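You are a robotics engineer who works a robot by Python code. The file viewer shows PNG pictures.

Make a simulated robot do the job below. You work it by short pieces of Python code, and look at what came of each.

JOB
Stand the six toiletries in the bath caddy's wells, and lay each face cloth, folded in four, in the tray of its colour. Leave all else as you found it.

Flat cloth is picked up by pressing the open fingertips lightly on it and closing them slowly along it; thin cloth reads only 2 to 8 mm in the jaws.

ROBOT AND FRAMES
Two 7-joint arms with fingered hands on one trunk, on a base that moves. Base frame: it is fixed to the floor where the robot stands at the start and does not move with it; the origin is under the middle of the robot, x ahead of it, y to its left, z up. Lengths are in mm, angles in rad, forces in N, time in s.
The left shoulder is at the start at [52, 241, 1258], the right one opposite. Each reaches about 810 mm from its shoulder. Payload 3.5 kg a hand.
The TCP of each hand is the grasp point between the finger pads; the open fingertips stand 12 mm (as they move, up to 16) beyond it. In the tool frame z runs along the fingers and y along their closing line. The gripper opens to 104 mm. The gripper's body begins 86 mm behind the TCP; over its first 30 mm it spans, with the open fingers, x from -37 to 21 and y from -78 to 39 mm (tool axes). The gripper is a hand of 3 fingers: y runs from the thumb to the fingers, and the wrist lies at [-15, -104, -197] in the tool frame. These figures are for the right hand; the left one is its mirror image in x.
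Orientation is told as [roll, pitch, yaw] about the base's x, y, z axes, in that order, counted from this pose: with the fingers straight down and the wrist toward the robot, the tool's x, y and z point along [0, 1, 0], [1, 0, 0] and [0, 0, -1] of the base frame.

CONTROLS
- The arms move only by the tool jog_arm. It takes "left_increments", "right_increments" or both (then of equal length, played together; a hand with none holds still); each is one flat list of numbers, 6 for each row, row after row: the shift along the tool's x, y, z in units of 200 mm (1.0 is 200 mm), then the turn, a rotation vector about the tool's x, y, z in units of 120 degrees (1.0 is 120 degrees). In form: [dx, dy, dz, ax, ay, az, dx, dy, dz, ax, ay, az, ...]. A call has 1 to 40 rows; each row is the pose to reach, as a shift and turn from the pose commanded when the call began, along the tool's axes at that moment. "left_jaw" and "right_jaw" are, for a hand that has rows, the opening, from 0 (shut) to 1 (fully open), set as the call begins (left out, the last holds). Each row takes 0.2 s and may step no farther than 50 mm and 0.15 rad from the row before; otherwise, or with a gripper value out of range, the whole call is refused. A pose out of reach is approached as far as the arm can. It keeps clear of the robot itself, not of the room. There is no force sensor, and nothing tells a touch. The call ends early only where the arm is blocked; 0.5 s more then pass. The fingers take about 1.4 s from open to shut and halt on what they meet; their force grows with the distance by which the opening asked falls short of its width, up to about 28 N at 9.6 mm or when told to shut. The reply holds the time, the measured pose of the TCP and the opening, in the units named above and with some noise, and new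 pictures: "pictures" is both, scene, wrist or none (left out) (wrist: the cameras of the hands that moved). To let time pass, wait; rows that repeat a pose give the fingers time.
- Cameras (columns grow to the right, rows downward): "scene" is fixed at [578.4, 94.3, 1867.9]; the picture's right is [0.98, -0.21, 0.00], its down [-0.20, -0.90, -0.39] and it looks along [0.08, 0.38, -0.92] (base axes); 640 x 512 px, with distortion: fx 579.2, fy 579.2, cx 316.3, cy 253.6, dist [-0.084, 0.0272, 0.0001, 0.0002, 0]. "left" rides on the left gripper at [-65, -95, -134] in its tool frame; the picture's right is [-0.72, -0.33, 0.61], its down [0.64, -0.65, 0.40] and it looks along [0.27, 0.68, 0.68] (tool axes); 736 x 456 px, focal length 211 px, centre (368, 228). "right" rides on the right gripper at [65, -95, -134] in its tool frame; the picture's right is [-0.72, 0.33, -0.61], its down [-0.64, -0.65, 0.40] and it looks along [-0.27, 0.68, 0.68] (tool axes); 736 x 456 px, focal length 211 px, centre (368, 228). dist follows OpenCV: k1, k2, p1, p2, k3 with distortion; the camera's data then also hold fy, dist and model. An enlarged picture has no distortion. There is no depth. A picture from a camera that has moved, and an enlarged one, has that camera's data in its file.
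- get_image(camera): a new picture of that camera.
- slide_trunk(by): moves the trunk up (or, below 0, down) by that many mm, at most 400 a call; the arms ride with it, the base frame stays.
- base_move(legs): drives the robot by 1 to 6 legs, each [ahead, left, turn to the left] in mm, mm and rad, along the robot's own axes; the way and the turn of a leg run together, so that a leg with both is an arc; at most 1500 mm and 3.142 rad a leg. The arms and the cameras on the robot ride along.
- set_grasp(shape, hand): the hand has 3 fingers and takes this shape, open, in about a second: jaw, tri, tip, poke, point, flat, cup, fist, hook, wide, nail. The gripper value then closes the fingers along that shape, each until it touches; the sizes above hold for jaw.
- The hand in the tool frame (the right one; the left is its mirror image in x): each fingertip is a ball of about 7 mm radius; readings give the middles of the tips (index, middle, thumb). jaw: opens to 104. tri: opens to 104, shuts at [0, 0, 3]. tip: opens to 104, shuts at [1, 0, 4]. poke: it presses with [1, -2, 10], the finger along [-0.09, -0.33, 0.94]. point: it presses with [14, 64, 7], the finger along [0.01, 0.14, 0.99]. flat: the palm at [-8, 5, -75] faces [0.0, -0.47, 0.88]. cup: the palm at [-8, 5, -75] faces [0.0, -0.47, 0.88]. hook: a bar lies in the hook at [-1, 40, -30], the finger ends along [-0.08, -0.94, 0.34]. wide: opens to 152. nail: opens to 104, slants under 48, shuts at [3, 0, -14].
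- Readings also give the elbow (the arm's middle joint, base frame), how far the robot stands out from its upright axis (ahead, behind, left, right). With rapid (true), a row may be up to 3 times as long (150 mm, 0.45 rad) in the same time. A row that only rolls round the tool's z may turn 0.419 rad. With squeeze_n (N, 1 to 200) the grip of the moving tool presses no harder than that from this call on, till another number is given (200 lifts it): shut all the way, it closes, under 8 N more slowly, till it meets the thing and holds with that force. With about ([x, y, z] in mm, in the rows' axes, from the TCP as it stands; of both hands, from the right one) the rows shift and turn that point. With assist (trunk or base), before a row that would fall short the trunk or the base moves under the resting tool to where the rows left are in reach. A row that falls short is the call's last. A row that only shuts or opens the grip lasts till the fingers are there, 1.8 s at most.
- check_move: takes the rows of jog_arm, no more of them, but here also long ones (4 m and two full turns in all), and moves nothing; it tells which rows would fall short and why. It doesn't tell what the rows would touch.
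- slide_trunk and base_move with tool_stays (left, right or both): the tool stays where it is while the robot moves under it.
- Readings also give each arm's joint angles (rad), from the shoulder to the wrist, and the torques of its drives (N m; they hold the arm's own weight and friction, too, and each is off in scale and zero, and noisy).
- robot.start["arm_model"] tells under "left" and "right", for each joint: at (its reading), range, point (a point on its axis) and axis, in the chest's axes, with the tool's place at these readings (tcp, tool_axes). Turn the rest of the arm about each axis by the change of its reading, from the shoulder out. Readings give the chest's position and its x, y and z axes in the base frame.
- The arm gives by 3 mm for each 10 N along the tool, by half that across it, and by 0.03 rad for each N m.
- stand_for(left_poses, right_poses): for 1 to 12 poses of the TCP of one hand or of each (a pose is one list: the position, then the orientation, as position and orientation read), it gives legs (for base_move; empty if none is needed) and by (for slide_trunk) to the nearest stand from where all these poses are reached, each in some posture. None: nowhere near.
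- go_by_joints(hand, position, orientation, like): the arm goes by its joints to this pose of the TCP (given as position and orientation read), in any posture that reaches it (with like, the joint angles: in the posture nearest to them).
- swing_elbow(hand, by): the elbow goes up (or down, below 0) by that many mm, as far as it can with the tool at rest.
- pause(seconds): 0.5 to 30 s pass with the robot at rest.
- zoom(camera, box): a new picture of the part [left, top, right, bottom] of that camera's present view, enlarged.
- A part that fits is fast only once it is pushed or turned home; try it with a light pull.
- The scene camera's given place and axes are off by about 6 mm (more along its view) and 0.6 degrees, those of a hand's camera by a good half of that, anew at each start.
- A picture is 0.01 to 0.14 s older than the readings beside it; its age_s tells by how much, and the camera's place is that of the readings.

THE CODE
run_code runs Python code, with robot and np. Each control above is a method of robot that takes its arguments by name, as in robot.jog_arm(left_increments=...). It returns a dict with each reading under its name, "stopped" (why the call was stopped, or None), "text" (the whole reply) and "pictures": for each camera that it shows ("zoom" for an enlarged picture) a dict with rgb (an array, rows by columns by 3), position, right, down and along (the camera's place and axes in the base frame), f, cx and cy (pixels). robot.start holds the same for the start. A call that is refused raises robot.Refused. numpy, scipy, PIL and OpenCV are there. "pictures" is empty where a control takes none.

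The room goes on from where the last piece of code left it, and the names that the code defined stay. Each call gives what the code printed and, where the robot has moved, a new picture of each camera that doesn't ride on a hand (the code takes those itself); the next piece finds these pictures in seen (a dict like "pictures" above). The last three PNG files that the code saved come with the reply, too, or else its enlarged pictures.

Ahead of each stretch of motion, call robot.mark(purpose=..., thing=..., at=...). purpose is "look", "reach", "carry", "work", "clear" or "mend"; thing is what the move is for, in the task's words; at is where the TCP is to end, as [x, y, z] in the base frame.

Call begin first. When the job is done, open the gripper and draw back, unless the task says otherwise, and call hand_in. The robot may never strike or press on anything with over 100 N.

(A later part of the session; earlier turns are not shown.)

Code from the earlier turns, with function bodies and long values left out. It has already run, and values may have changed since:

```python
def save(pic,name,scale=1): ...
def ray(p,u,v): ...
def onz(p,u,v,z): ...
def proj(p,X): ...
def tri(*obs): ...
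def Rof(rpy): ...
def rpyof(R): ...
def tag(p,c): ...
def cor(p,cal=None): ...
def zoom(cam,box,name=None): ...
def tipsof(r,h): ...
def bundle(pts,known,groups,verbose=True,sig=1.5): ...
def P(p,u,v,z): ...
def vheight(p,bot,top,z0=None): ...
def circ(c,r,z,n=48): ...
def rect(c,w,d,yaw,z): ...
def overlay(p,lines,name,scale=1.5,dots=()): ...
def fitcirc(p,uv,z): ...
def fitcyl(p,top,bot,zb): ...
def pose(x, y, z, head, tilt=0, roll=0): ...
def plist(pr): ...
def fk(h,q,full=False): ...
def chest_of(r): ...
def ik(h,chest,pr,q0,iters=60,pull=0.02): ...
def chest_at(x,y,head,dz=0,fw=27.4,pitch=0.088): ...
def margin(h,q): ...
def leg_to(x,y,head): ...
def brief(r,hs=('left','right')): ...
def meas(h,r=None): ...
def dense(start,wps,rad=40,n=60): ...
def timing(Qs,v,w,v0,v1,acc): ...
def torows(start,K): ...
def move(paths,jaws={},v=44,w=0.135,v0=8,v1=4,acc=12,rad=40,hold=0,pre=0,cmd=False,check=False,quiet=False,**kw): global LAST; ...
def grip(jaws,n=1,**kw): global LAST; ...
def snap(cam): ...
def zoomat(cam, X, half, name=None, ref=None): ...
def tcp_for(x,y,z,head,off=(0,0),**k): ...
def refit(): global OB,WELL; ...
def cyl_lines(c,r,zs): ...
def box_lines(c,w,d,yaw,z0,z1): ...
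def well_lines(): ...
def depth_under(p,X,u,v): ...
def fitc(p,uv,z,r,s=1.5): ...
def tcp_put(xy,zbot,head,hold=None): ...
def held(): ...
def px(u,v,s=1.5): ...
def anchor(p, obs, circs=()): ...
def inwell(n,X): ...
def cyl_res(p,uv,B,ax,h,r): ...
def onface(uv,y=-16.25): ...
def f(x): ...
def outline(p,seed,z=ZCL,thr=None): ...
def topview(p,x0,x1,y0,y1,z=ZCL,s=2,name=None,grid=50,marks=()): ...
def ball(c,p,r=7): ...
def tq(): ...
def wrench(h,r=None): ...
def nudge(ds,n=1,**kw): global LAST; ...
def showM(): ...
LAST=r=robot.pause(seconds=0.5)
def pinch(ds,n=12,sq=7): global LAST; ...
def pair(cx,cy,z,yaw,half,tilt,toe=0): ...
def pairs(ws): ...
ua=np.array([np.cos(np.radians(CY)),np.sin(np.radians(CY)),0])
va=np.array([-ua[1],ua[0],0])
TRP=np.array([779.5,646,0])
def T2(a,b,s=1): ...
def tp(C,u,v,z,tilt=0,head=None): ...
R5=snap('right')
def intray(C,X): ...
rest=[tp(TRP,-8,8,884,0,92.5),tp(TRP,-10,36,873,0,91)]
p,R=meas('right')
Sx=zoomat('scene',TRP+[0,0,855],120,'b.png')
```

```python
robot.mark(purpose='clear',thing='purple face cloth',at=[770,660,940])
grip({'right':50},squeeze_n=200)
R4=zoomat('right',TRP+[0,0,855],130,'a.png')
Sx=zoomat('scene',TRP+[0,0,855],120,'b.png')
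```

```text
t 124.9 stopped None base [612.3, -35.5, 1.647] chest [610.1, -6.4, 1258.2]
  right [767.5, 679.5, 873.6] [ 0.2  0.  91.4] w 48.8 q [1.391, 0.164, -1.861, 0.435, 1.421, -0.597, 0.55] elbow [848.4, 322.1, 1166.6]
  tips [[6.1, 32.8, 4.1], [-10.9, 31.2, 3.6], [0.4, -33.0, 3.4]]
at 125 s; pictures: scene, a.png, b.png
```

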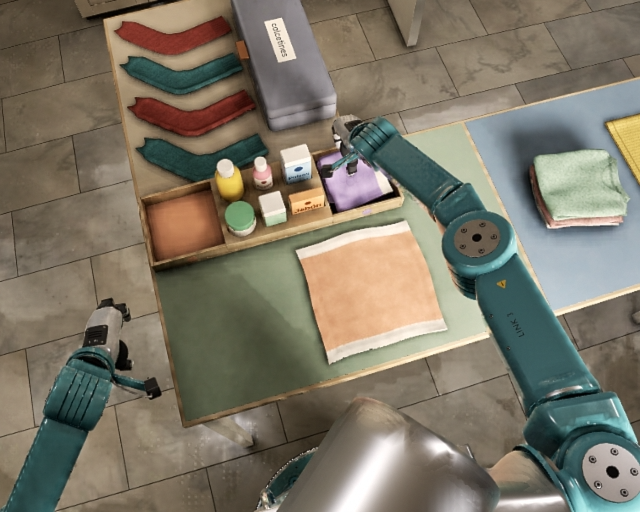

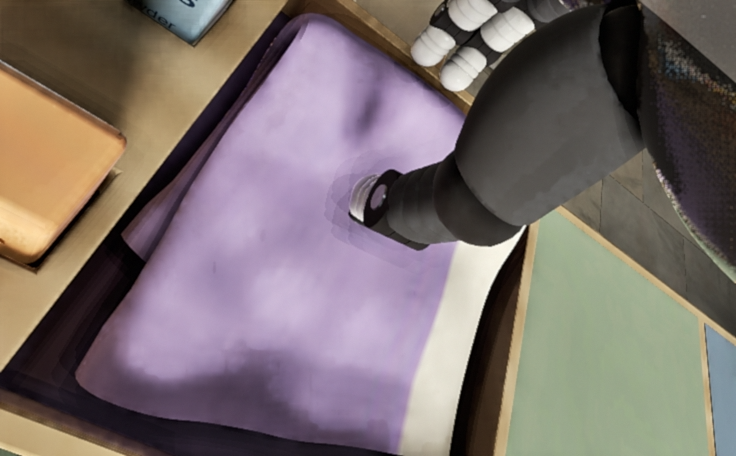

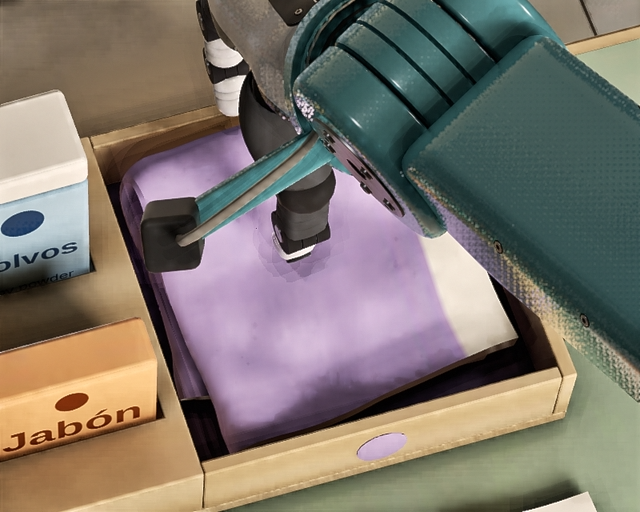

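```python
pl,Rl=meas('left');pr,Rr=meas('right')
gL=pose(658,420,837,93.5,0.8);gR=pose(850.5,431.5,837,93.5,0.8)
paths={'left':[(pl+[40,10,0],Rl),(gL[0]+[0,0,70],gL[1]),(gL[0]+[0,0,20],gL[1]),gL],
       'right':[(pr+[0,-8,50],Rr),(gR[0]+[0,0,70],gR[1]),(gR[0]+[0,0,20],gR[1]),gR]}
r=move(paths,rad=[25,45,5],check=True)
if 'every row is in reach' in r['text']:
    robot.mark(purpose='reach',thing='orange face cloth',at=[850.5,431.5,835])
    move(paths,jaws={'left':56,'right':56},rad=[25,45,5],v0=6,v1=2,acc=7)
    tq();showM();print(tipsof(LAST,'left'),tipsof(LAST,'right'))
    tl=tipsof(LAST,'left');tr=tipsof(LAST,'right')
    Sx=zoomat('scene',TRP+[0,0,850],110,'a.png')
    L5=snap('left');R5=snap('right')
    topview(L5,600,900,270,570,name='b.png',s=3,marks=np.vstack([tl,tr]));topview(R5,600,900,270,570,name='c.png',s=3,marks=np.vstack([tl,tr]))
```

```text
13 rows: every row is in reach
left fingertips at the last pose, as now bent (base frame): [[662.0, 458.0, 837.0], [645.0, 457.0, 837.0], [661.0, 383.0, 837.0]]
right fingertips at the last pose, as now bent (base frame): [[843.0, 465.0, 833.0], [860.0, 466.0, 833.0], [852.0, 400.0, 833.0]]
t 128.4 stopped None base [612.3, -35.5, 1.647] chest [610.2, -6.7, 1258.7]
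  left [656.2, 421.1, 841.5] [-0.3 -0.7 93.9] w 56.0 q [0.784, -0.038, -1.281, 1.429, 0.026, -1.466, 1.276] elbow [391.3, 195.3, 1032.5]
  right [851.1, 432.7, 838.1] [-0.1 -0.7 93.5] w 54.9 q [1.461, 0.979, -2.152, 1.965, 0.271, -0.867, 1.716] elbow [1070.2, 230.2, 1207.1]
["left joints allow a turn about the tool's z of: [2.269, -0.524]", "right joints allow a turn about the tool's z of: [2.269, -0.698]"]
{'left': [9.56, -6.26, 3.69, 4.14, -0.37, 0.27, 0.04], 'right': [9.65, 1.76, 4.95, 1.36, -0.38, -0.07, -0.03]}
{'left': [-0.44, -0.14, 0.06], 'right': [-0.48, -0.02, -0.02]}
[[660.  456.4 838.2]
 [642.3 455.2 837.4]
 [658.4 385.7 838. ]] [[843.3 467.4 834.6]
 [860.5 468.6 834. ]
 [853.  396.9 834.9]]
at 128 s; pictures: scene, a.png, b.png, c.png
```

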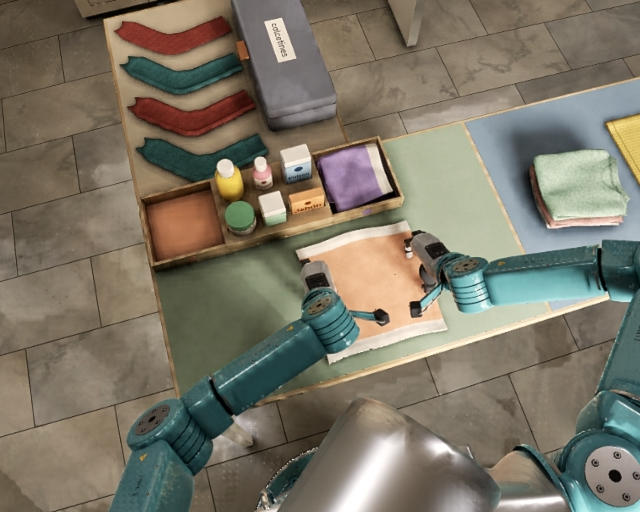

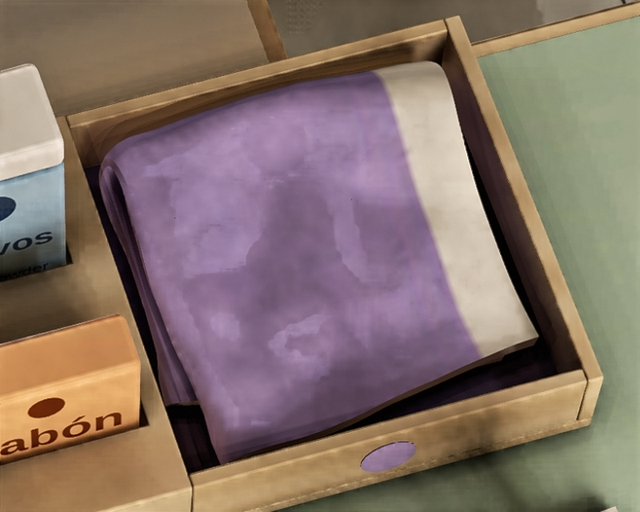

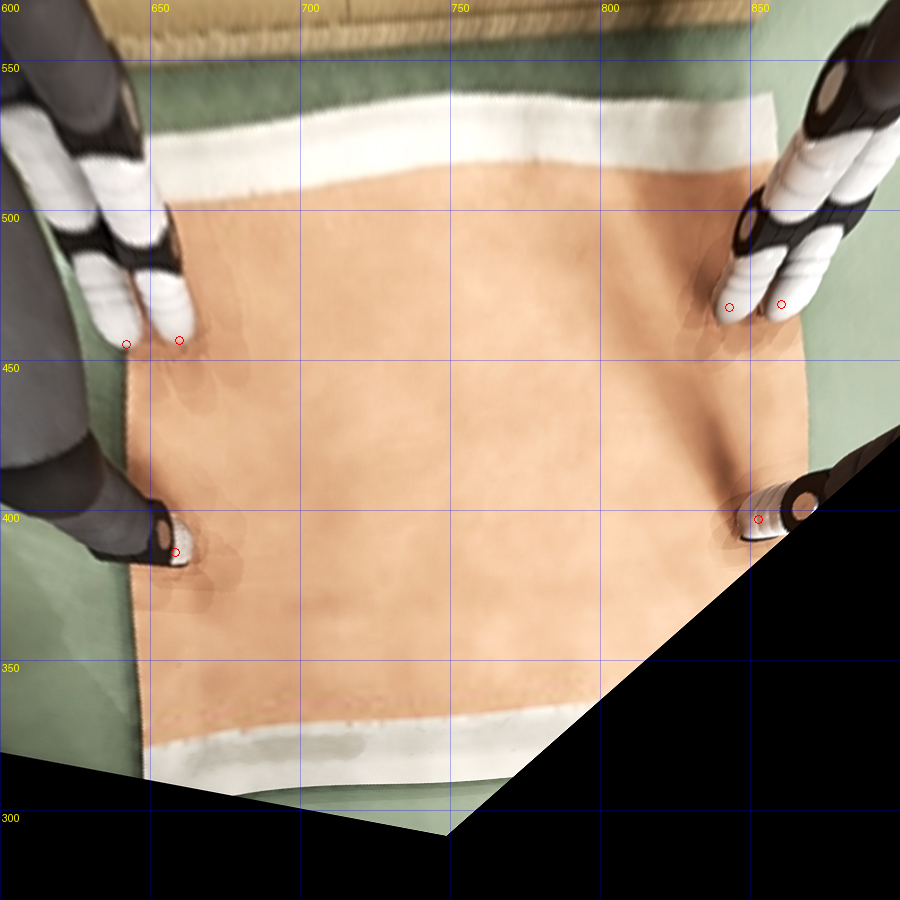

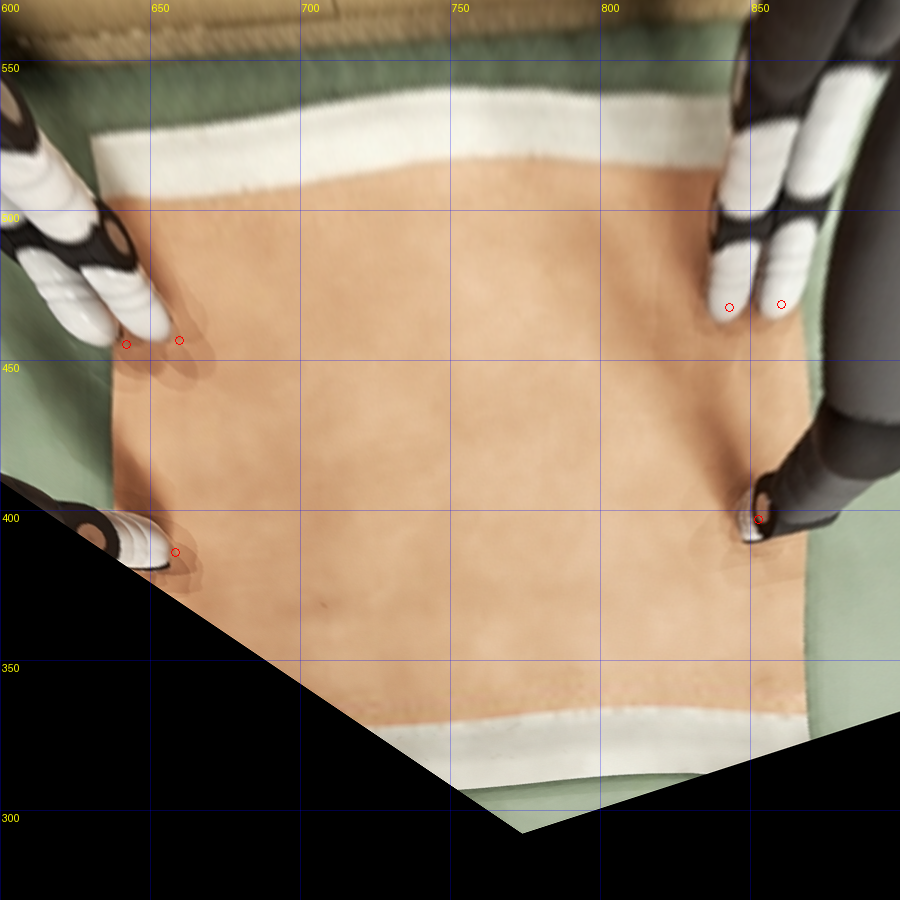

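```python
nudge({'left':[4.5,0,-5.8],'right':[-0.5,0,-3.3]},n=2);tq();showM()
```

```text
t 129.1 stopped None base [612.3, -35.5, 1.647] chest [610.1, -5.9, 1258.5]
  left [662.9, 421.8, 835.7] [-0.3 -0.7 93.9] w 56.1 q [0.824, -0.047, -1.344, 1.389, 0.065, -1.445, 1.333] elbow [393.7, 204.9, 1036.8]
  right [849.1, 433.0, 834.1] [-0.1 -0.9 93.5] w 55.6 q [1.454, 0.972, -2.15, 1.953, 0.269, -0.864, 1.721] elbow [1071.0, 230.3, 1204.9]
{'left': [9.29, -5.95, 3.73, 4.18, -0.36, 0.32, 0.07], 'right': [8.49, 1.38, 4.73, 1.3, -0.42, -0.02, -0.01]}
{'left': [-0.44, -0.22, 0.08], 'right': [-0.54, 0.04, -0.05]}
at 129 s; pictures: scene
```

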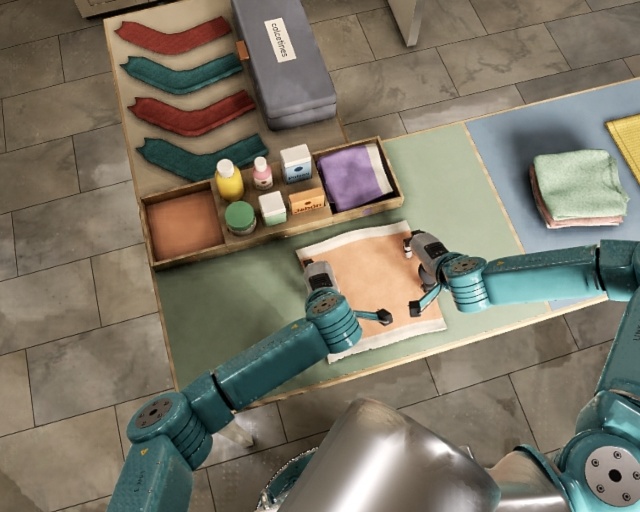

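```python
nudge({'left':[0,0,-2.2],'right':[0,0,-1.6]});tq();showM()
```

```text
t 129.8 stopped None base [612.3, -35.5, 1.647] chest [610.0, -6.3, 1258.5]
  left [662.9, 420.8, 834.2] [-0.4 -0.8 93.9] w 55.8 q [0.841, -0.044, -1.37, 1.386, 0.086, -1.438, 1.358] elbow [390.2, 209.9, 1044.4]
  right [851.0, 432.8, 833.8] [-0.1 -0.7 93.5] w 55.2 q [1.452, 0.97, -2.149, 1.95, 0.267, -0.862, 1.721] elbow [1069.0, 231.8, 1204.2]
{'left': [7.82, -5.49, 3.1, 3.61, 0.0, 0.17, 0.07], 'right': [8.37, 0.85, 3.82, 1.0, -0.07, 0.14, -0.11]}
{'left': [-0.04, -0.17, 0.04], 'right': [0.02, 0.04, -0.17]}
at 130 s; pictures: scene
```

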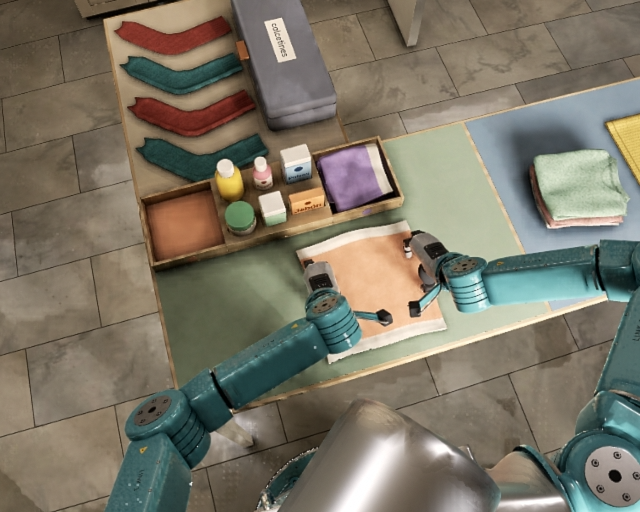

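```python
robot.mark(purpose='work',thing='orange face cloth (first fold)',at=[715,370,855])
pinch({'left':0,'right':0},n=13);tq();showM()
tl=tipsof(LAST,'left');tr=tipsof(LAST,'right');print(tl,tr)
L5=snap('left');R5=snap('right')
topview(L5,600,900,270,570,name='a.png',s=3,marks=np.vstack([tl,tr]));topview(R5,600,900,270,570,name='b.png',s=3,marks=np.vstack([tl,tr]))
Sx=zoomat('scene',[755,420,830],190);topview(Sx,600,900,270,570,name='c.png',s=3,marks=np.vstack([tl,tr]))
```

```text
t 133.1 stopped None base [612.3, -35.5, 1.647] chest [609.6, -7.2, 1258.5]
  left [663.1, 420.9, 835.0] [-0.5 -0.8 93.7] w 0.0 q [0.843, -0.045, -1.37, 1.388, 0.087, -1.44, 1.356] elbow [393.1, 207.9, 1042.8]
  right [849.5, 432.6, 834.4] [-0.1 -1.  93.6] w 0.2 q [1.452, 0.969, -2.149, 1.951, 0.267, -0.864, 1.721] elbow [1069.0, 231.8, 1204.2]
  tips [[-6.4, 5.0, 4.1], [10.8, 3.4, 4.7], [0.2, -11.7, 4.1]]
  tips [[6.5, 4.1, 4.7], [-11.0, 2.4, 5.5], [-1.1, -12.3, 4.2]]
{'left': [7.31, -3.94, 2.53, 2.75, -0.12, -0.08, 0.06], 'right': [7.54, 1.48, 2.93, 0.64, 0.09, -0.22, -0.13]}
{'left': [-0.11, 0.05, -0.11], 'right': [0.19, -0.28, 0.05]}
[[669.2 426.4 831. ]
 [652.1 423.7 830.3]
 [663.7 409.3 830.7]] [[842.8 436.4 829.8]
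 [860.3 435.8 829. ]
 [851.4 420.5 830. ]]
at 133 s; pictures: scene, a.png, b.png, c.png
```

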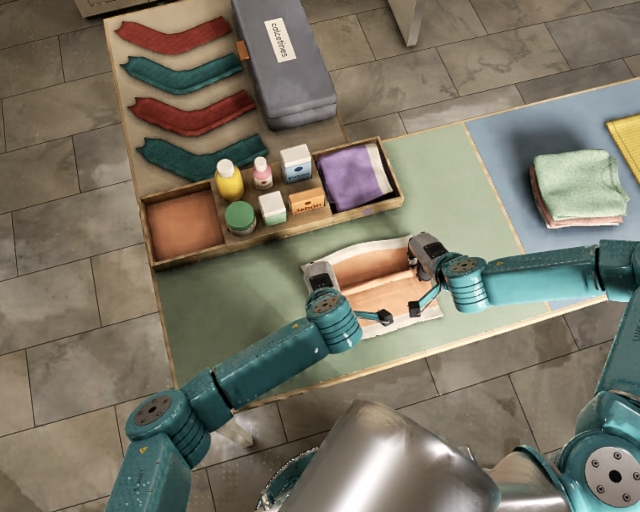

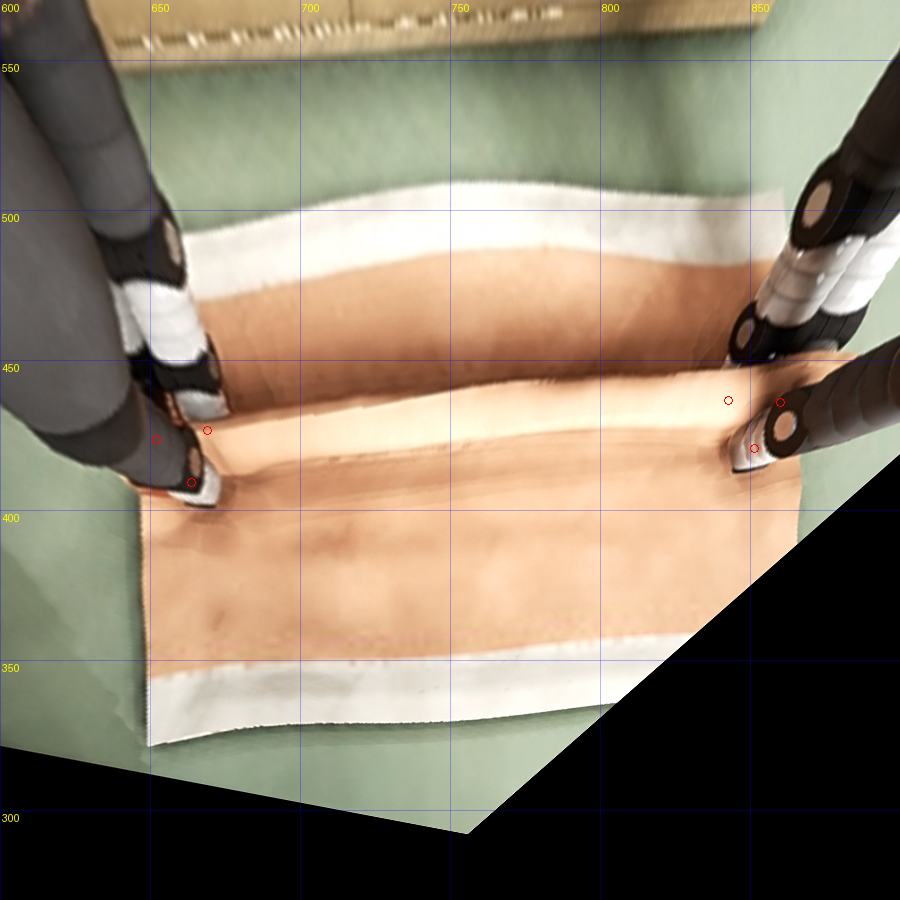

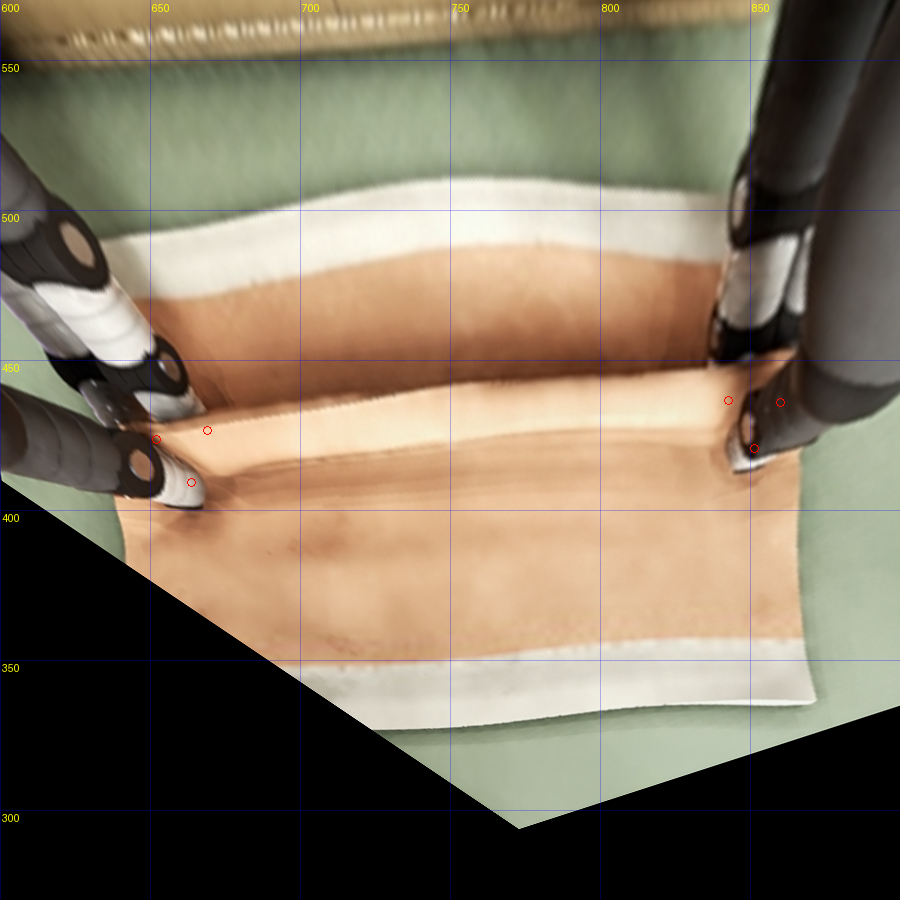

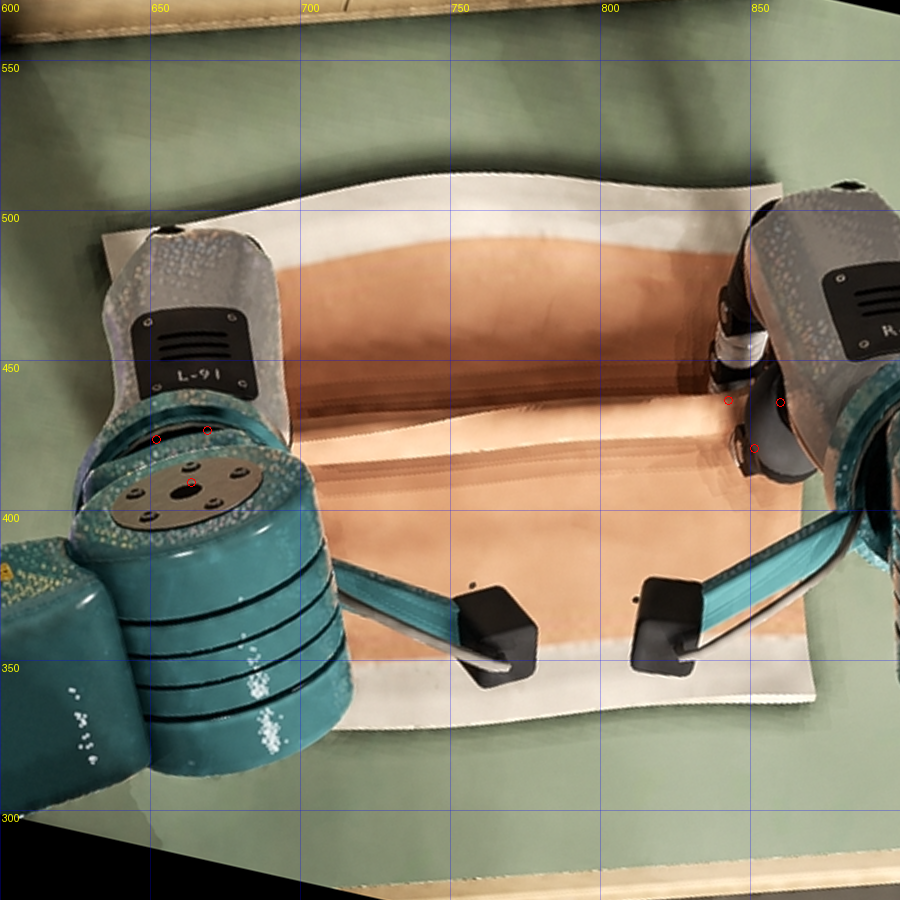

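```python
pl,Rl=meas('left');pr,Rr=meas('right');half=np.linalg.norm((pr-pl)[:2])/2+0.3;print(half)
mid=((pl+[0,6,35],Rl),(pr+[0,6,35],Rr))
lift=[mid,pair(745,470,945,4,half,4,1),pair(632,482,945,4,half,5,1)]
lay=[pair(633,464,929,4,half,6,1),pair(636.5,410,902,4,half,10,1),pair(640,364,855,4,half,20,1)]
r=move(pairs(lift+lay),check=True,rad=30,v=24,acc=6)
if 'every row is in reach' in r['text']:
    robot.mark(purpose='work',thing='orange face cloth (first fold)',at=[733,370,855])
    move(pairs(lift),jaws={'left':0,'right':0},rad=[30,45],v=26,v0=5,acc=6,squeeze_n=10)
    print(LAST['left_fingertips'],LAST['right_fingertips'])
    L5=snap('left');R5=snap('right');save(L5,'a.png',1.5);save(R5,'b.png',1.5)
```

```text
93.68341662201055
18 rows: every row is in reach
left fingertips at the last pose, as now bent (base frame): [[552.0, 364.0, 851.0], [535.0, 363.0, 850.0], [547.0, 348.0, 845.0]]
right fingertips at the last pose, as now bent (base frame): [[727.0, 376.0, 850.0], [745.0, 376.0, 849.0], [735.0, 362.0, 845.0]]
t 136.0 stopped None base [612.3, -35.5, 1.647] chest [609.1, -6.4, 1259.1]
  left [537.2, 475.1, 943.3] [ 0.4 -5.1 92.9] w 0.0 q [1.021, 0.323, -1.232, 1.772, 0.297, -1.522, 1.201] elbow [282.6, 236.3, 1090.0]
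  right [725.9, 487.5, 941.6] [ 0.3 -5.  94.6] w 0.2 q [1.663, 0.667, -2.021, 1.95, 0.583, -1.094, 1.681] elbow [996.2, 298.7, 1243.6]
["left joints allow a turn about the tool's z of: [2.618, -0.873]", "right joints allow a turn about the tool's z of: [2.094, -0.873]"]
[[-6.3, 5.4, 5.3], [10.8, 3.4, 4.7], [0.0, -11.0, 4.3]] [[5.3, 4.3, 4.1], [-9.7, 2.8, 5.4], [0.1, -10.8, 3.5]]
at 137 s; pictures: scene, a.png, b.png
```

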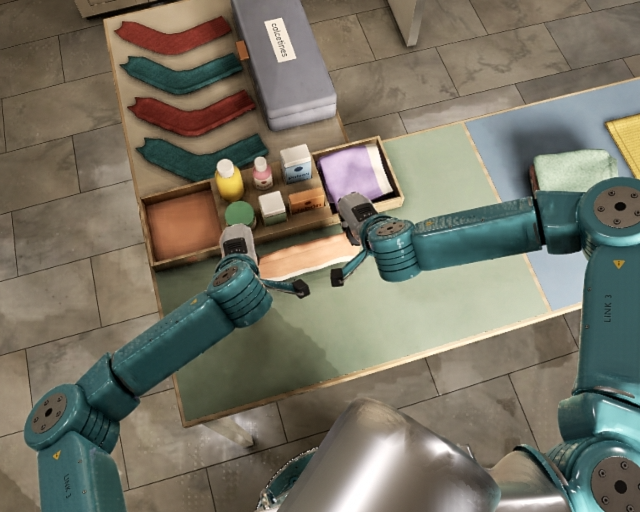

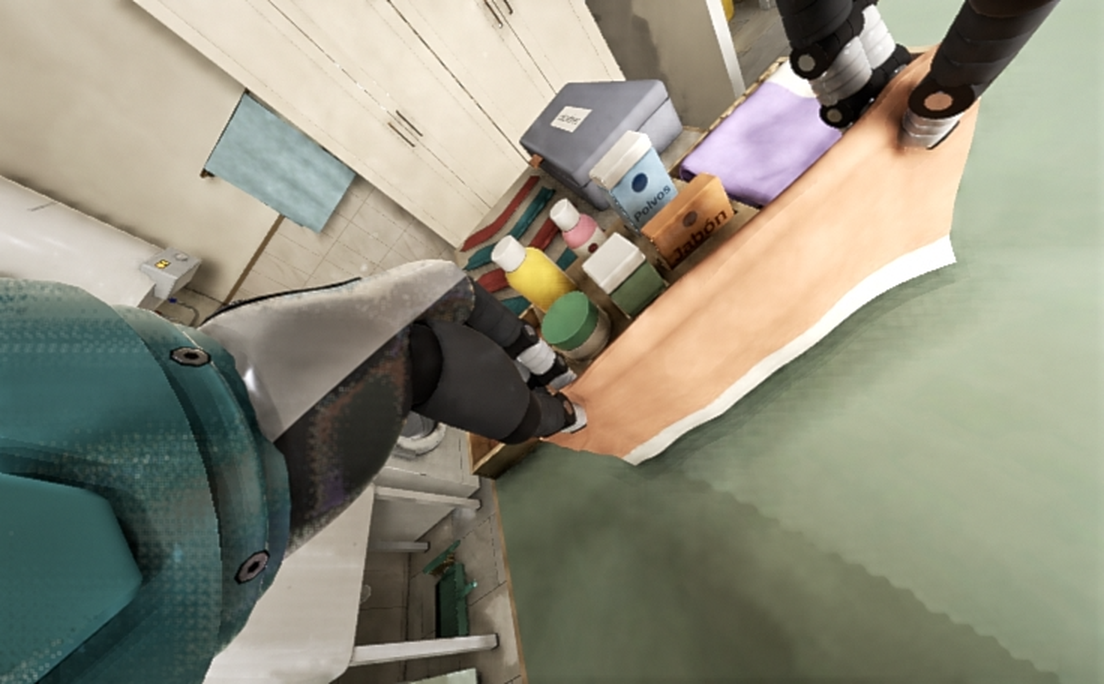

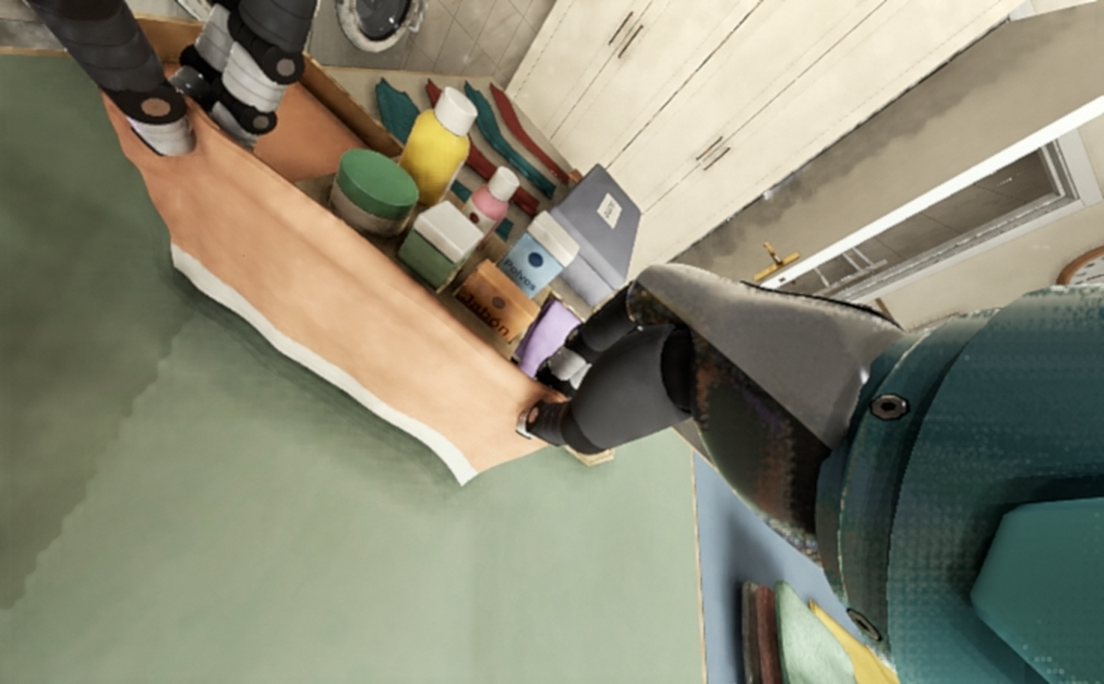

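```python
move(pairs(lay),rad=30,v=16,v0=5,v1=4,acc=5,cmd=True)
L5=snap('left');R5=snap('right');save(L5,'a.png',1.5);save(R5,'b.png',1.5)
Sx=zoomat('scene',[640,400,830],190);topview(Sx,470,810,250,560,z=836,name='c.png',s=3)
```

```text
t 140.1 stopped None base [612.3, -35.5, 1.647] chest [609.0, -6.4, 1259.2]
  left [545.7, 356.6, 852.8] [  0.2 -19.8  92.9] w 0.0 q [0.709, 0.408, -1.571, 1.991, -0.374, -1.562, 1.553] elbow [260.9, 157.0, 1023.6]
  right [734.3, 370.0, 851.1] [ -0.3 -19.7  94.9] w 0.2 q [1.229, 0.674, -2.173, 2.173, -0.229, -1.515, 2.046] elbow [1001.6, 264.2, 1139.6]
["left joints allow a turn about the tool's z of: [1.92, -1.222]", "right joints allow a turn about the tool's z of: [1.222, -1.571]"]
at 140 s; pictures: scene, a.png, b.png, c.png
```

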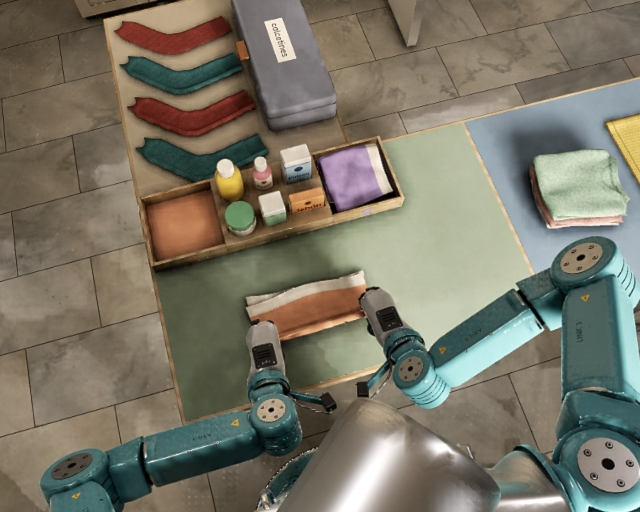

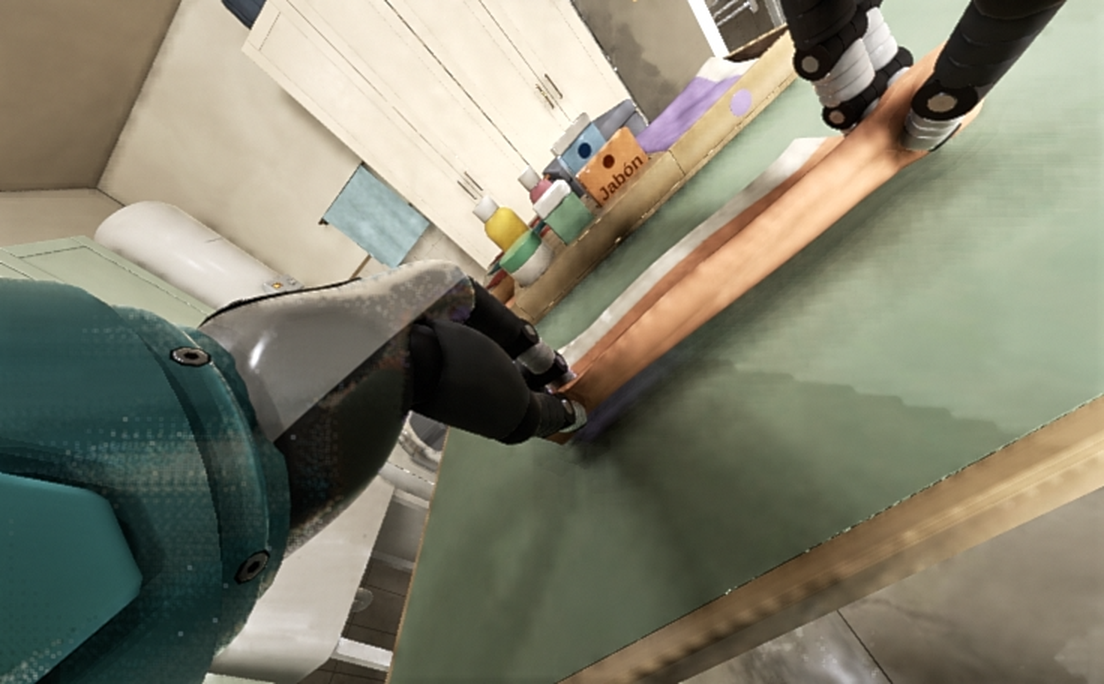

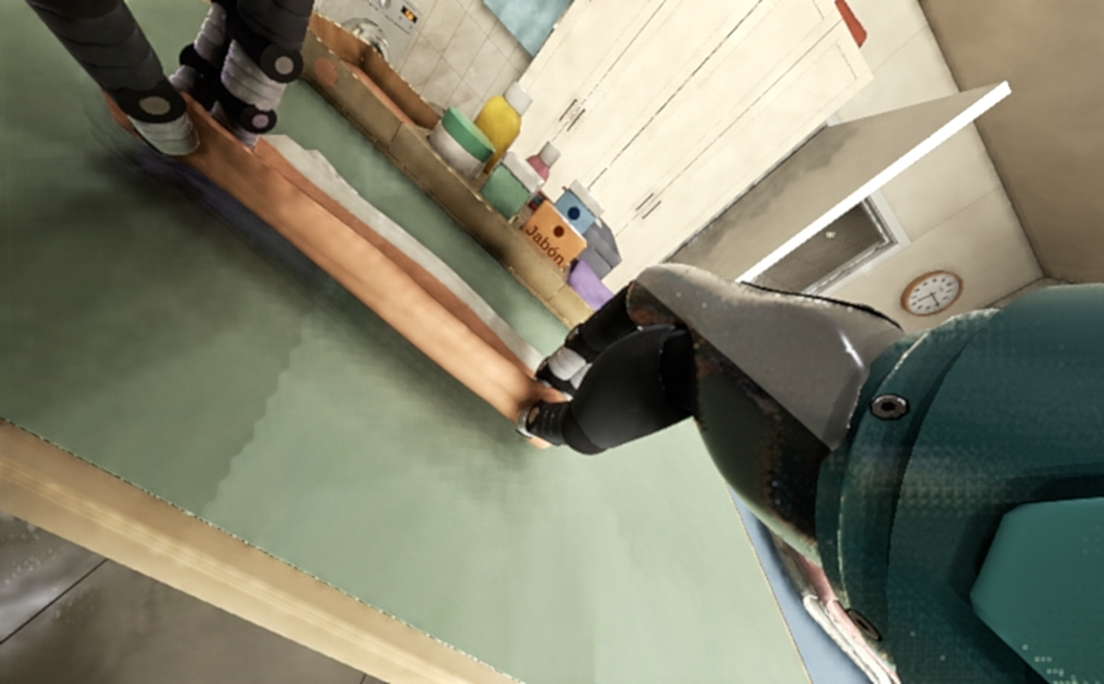

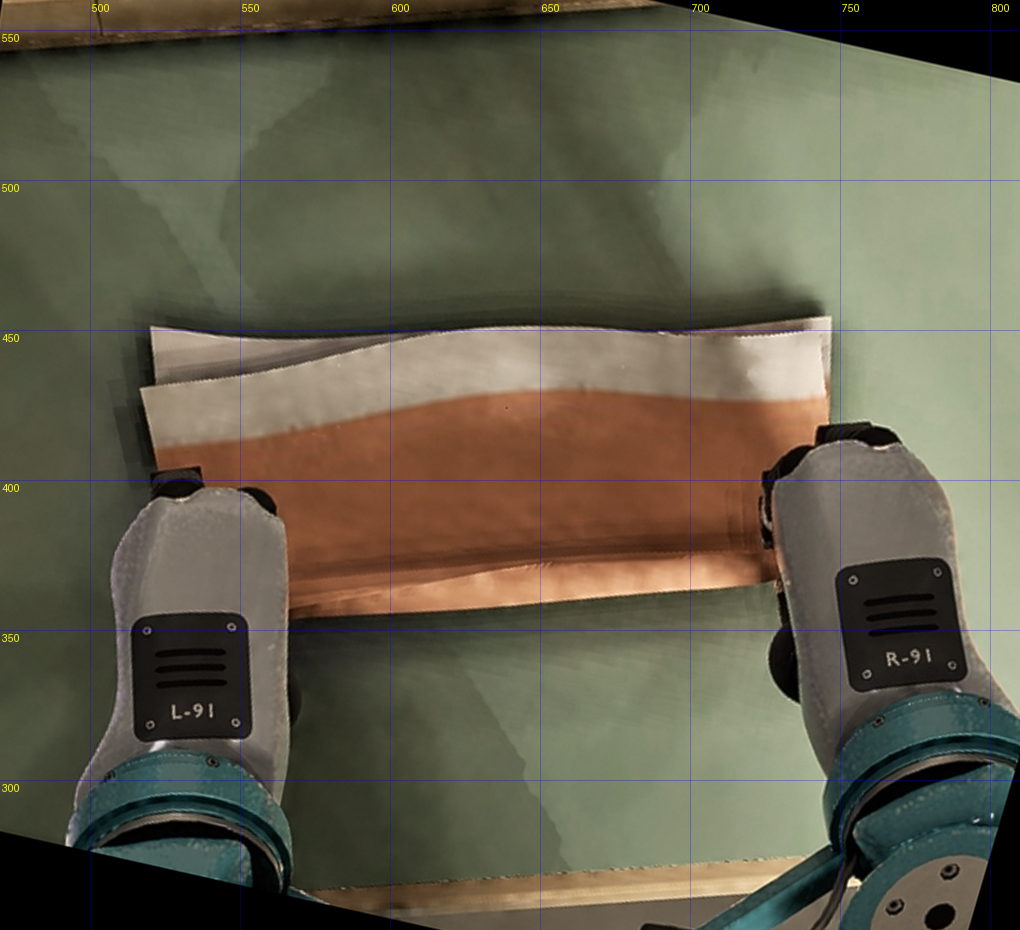

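```python
robot.mark(purpose='clear',thing='orange face cloth',at=[850,400,940])
grip({'left':60,'right':60},squeeze_n=200)
pl,Rl=meas('left');pr,Rr=meas('right')
paths={'left':[(pl+[0,-22,4],Rl),(pl+[0,-28,22],pose(0,0,0,93,12)[1]),pose(549,318,872,93,0)],
       'right':[(pr+[0,-22,4],Rr),(pr+[8,-18,50],pose(0,0,0,95,14)[1]),pose(850,400,940,100,5)]}
r=move(paths,rad=[10,25],check=True)
if 'every row is in reach' in r['text']:
    move(paths,rad=[10,25],v0=6,acc=8)
    L5=snap('left');R5=snap('right');save(L5,'a.png',1.5);save(R5,'b.png',1.5)
    Sx=zoomat('scene',[640,400,830],190);topview(Sx,470,810,250,560,z=836,name='c.png',s=3)
```

```text
t 141.3 stopped None base [612.3, -35.5, 1.647] chest [609.1, -6.4, 1259.2]
  left [545.5, 356.9, 852.8] [  0.2 -19.8  92.9] w 58.6 q [0.709, 0.41, -1.569, 1.991, -0.372, -1.562, 1.553] elbow [262.5, 159.0, 1024.9]
  right [734.6, 370.0, 851.2] [ -0.3 -19.7  94.9] w 58.0 q [1.229, 0.674, -2.173, 2.173, -0.229, -1.513, 2.046] elbow [1000.1, 261.9, 1140.3]
  tips [[-6.0, 37.7, 3.6], [10.6, 37.3, 3.3], [0.5, -37.2, 3.4]]
  tips [[5.8, 37.3, 4.1], [-10.6, 36.9, 4.6], [-0.5, -38.0, 2.8]]
8 rows: every row is in reach
left fingertips at the last pose, as now bent (base frame): [[554.0, 356.0, 868.0], [537.0, 355.0, 868.0], [552.0, 281.0, 869.0]]
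right fingertips at the last pose, as now bent (base frame): [[837.0, 437.0, 940.0], [854.0, 440.0, 940.0], [856.0, 364.0, 935.0]]
t 143.8 stopped None base [612.3, -35.5, 1.647] chest [609.0, -6.4, 1259.4]
  left [550.3, 320.2, 872.1] [ 0.2 -0.1 93. ] w 59.0 q [0.73, 0.386, -1.389, 2.112, 0.063, -1.721, 1.393] elbow [268.6, 167.4, 1026.8]
  right [848.4, 400.0, 940.6] [ 0.3 -5.4 99.8] w 58.1 q [1.653, 1.241, -2.107, 2.32, 0.372, -0.941, 1.473] elbow [1114.7, 169.1, 1240.7]
["left joints allow a turn about the tool's z of: [4.538, -0.524]", "right joints allow a turn about the tool's z of: [1.745, -0.698]"]
at 144 s; pictures: scene, a.png, b.png, c.png
```

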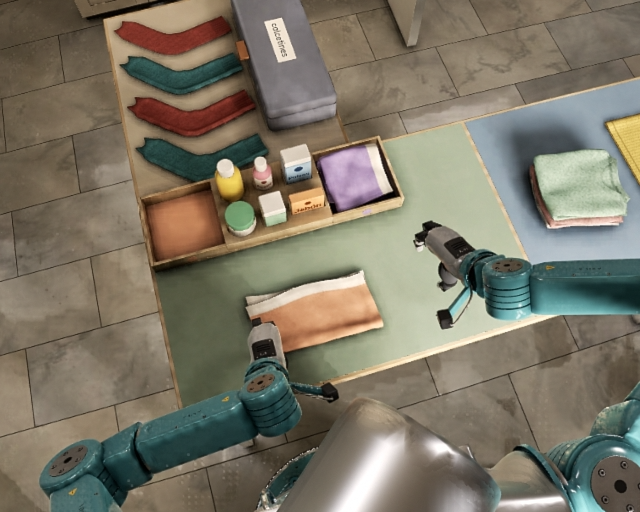

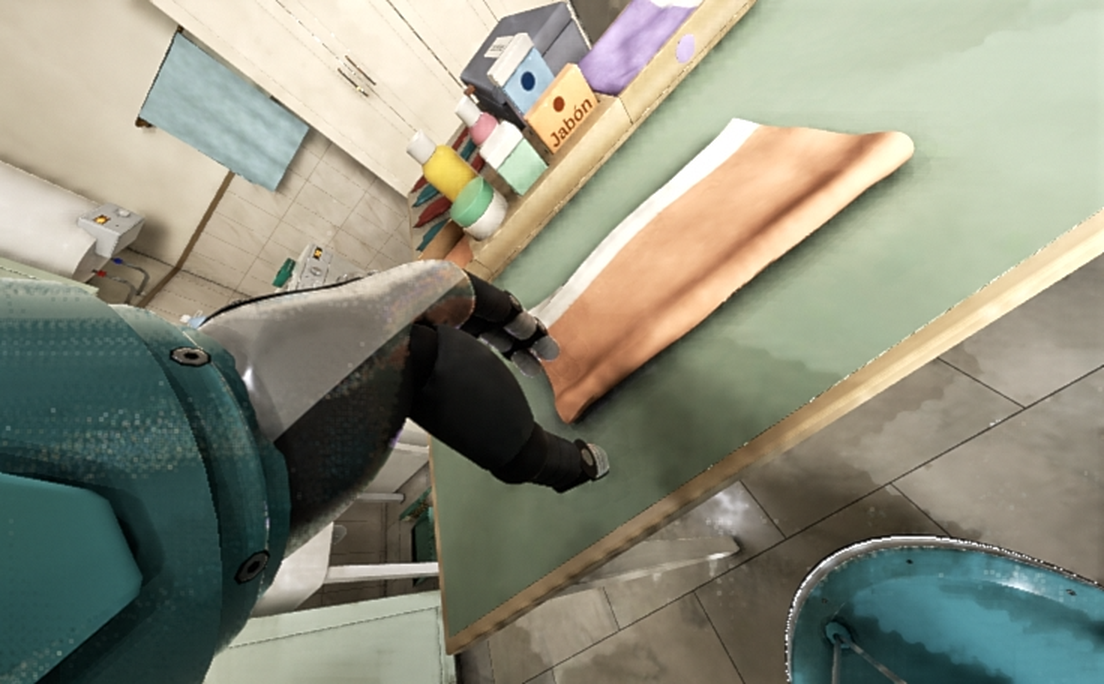

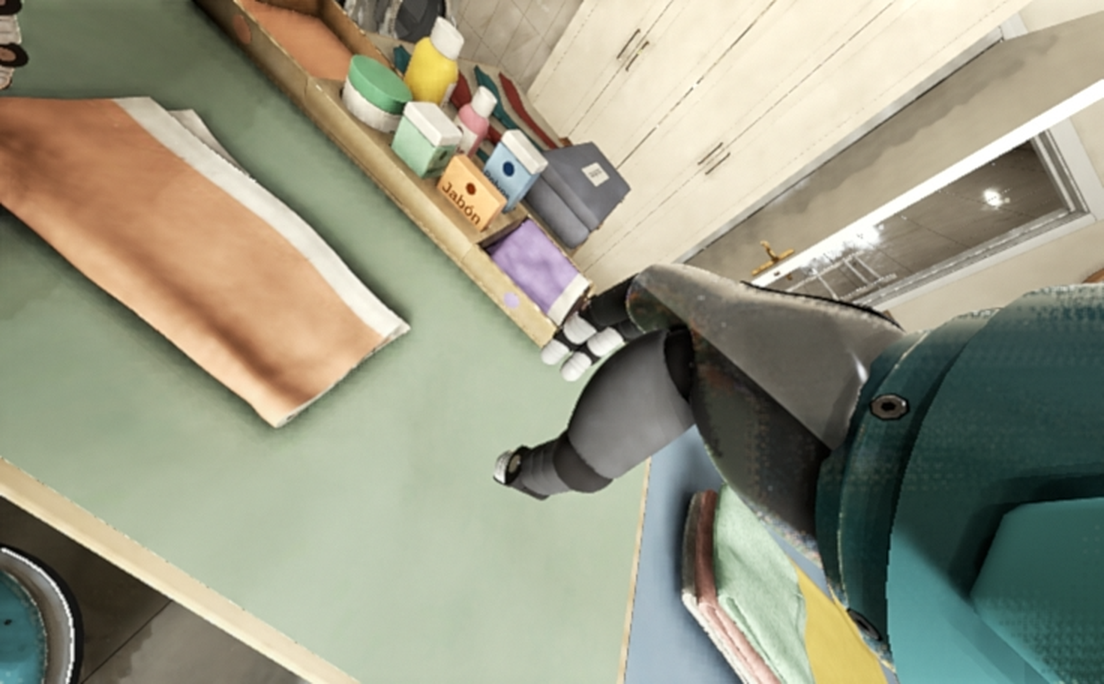

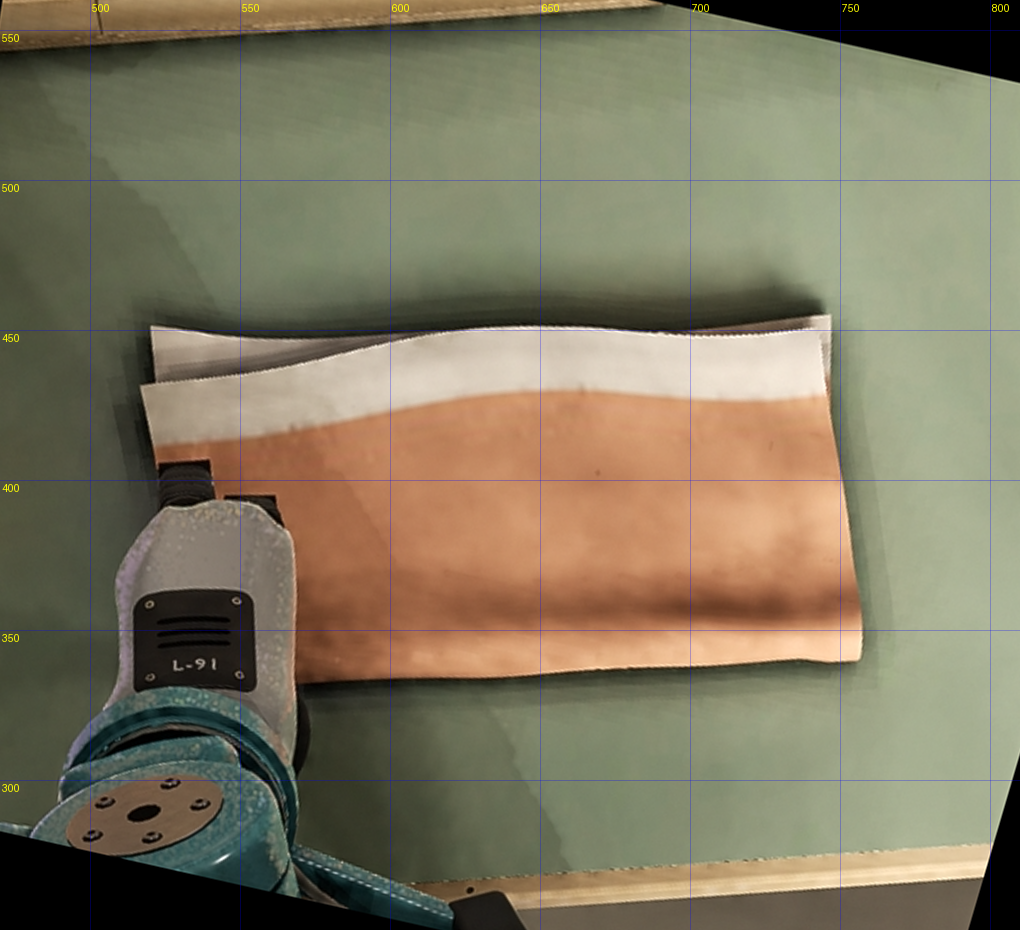

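```python
robot.mark(purpose='work',thing='orange face cloth (square the corner)',at=[549,327,844])
move({'left':[pose(550.5,310,844,93,0),pose(549.5,327,843.5,93,0)]},v=9,v0=5,v1=3,acc=3,rad=2)
Sx=zoomat('scene',[640,400,830],190);topview(Sx,470,810,250,560,z=836,name='a.png',s=3)
L4=zoomat('left',[560,390,835],110,'b.png')
```

```text
t 145.5 stopped None base [612.3, -35.5, 1.647] chest [609.1, -6.2, 1258.7]
  left [549.3, 326.0, 843.1] [ 0.2 -0.1 93. ] w 59.0 q [0.714, 0.391, -1.419, 2.026, 0.035, -1.627, 1.414] elbow [268.4, 164.2, 1026.3]
["left joints allow a turn about the tool's z of: [4.538, -0.873]"]
at 145 s; pictures: scene, a.png, b.png
```

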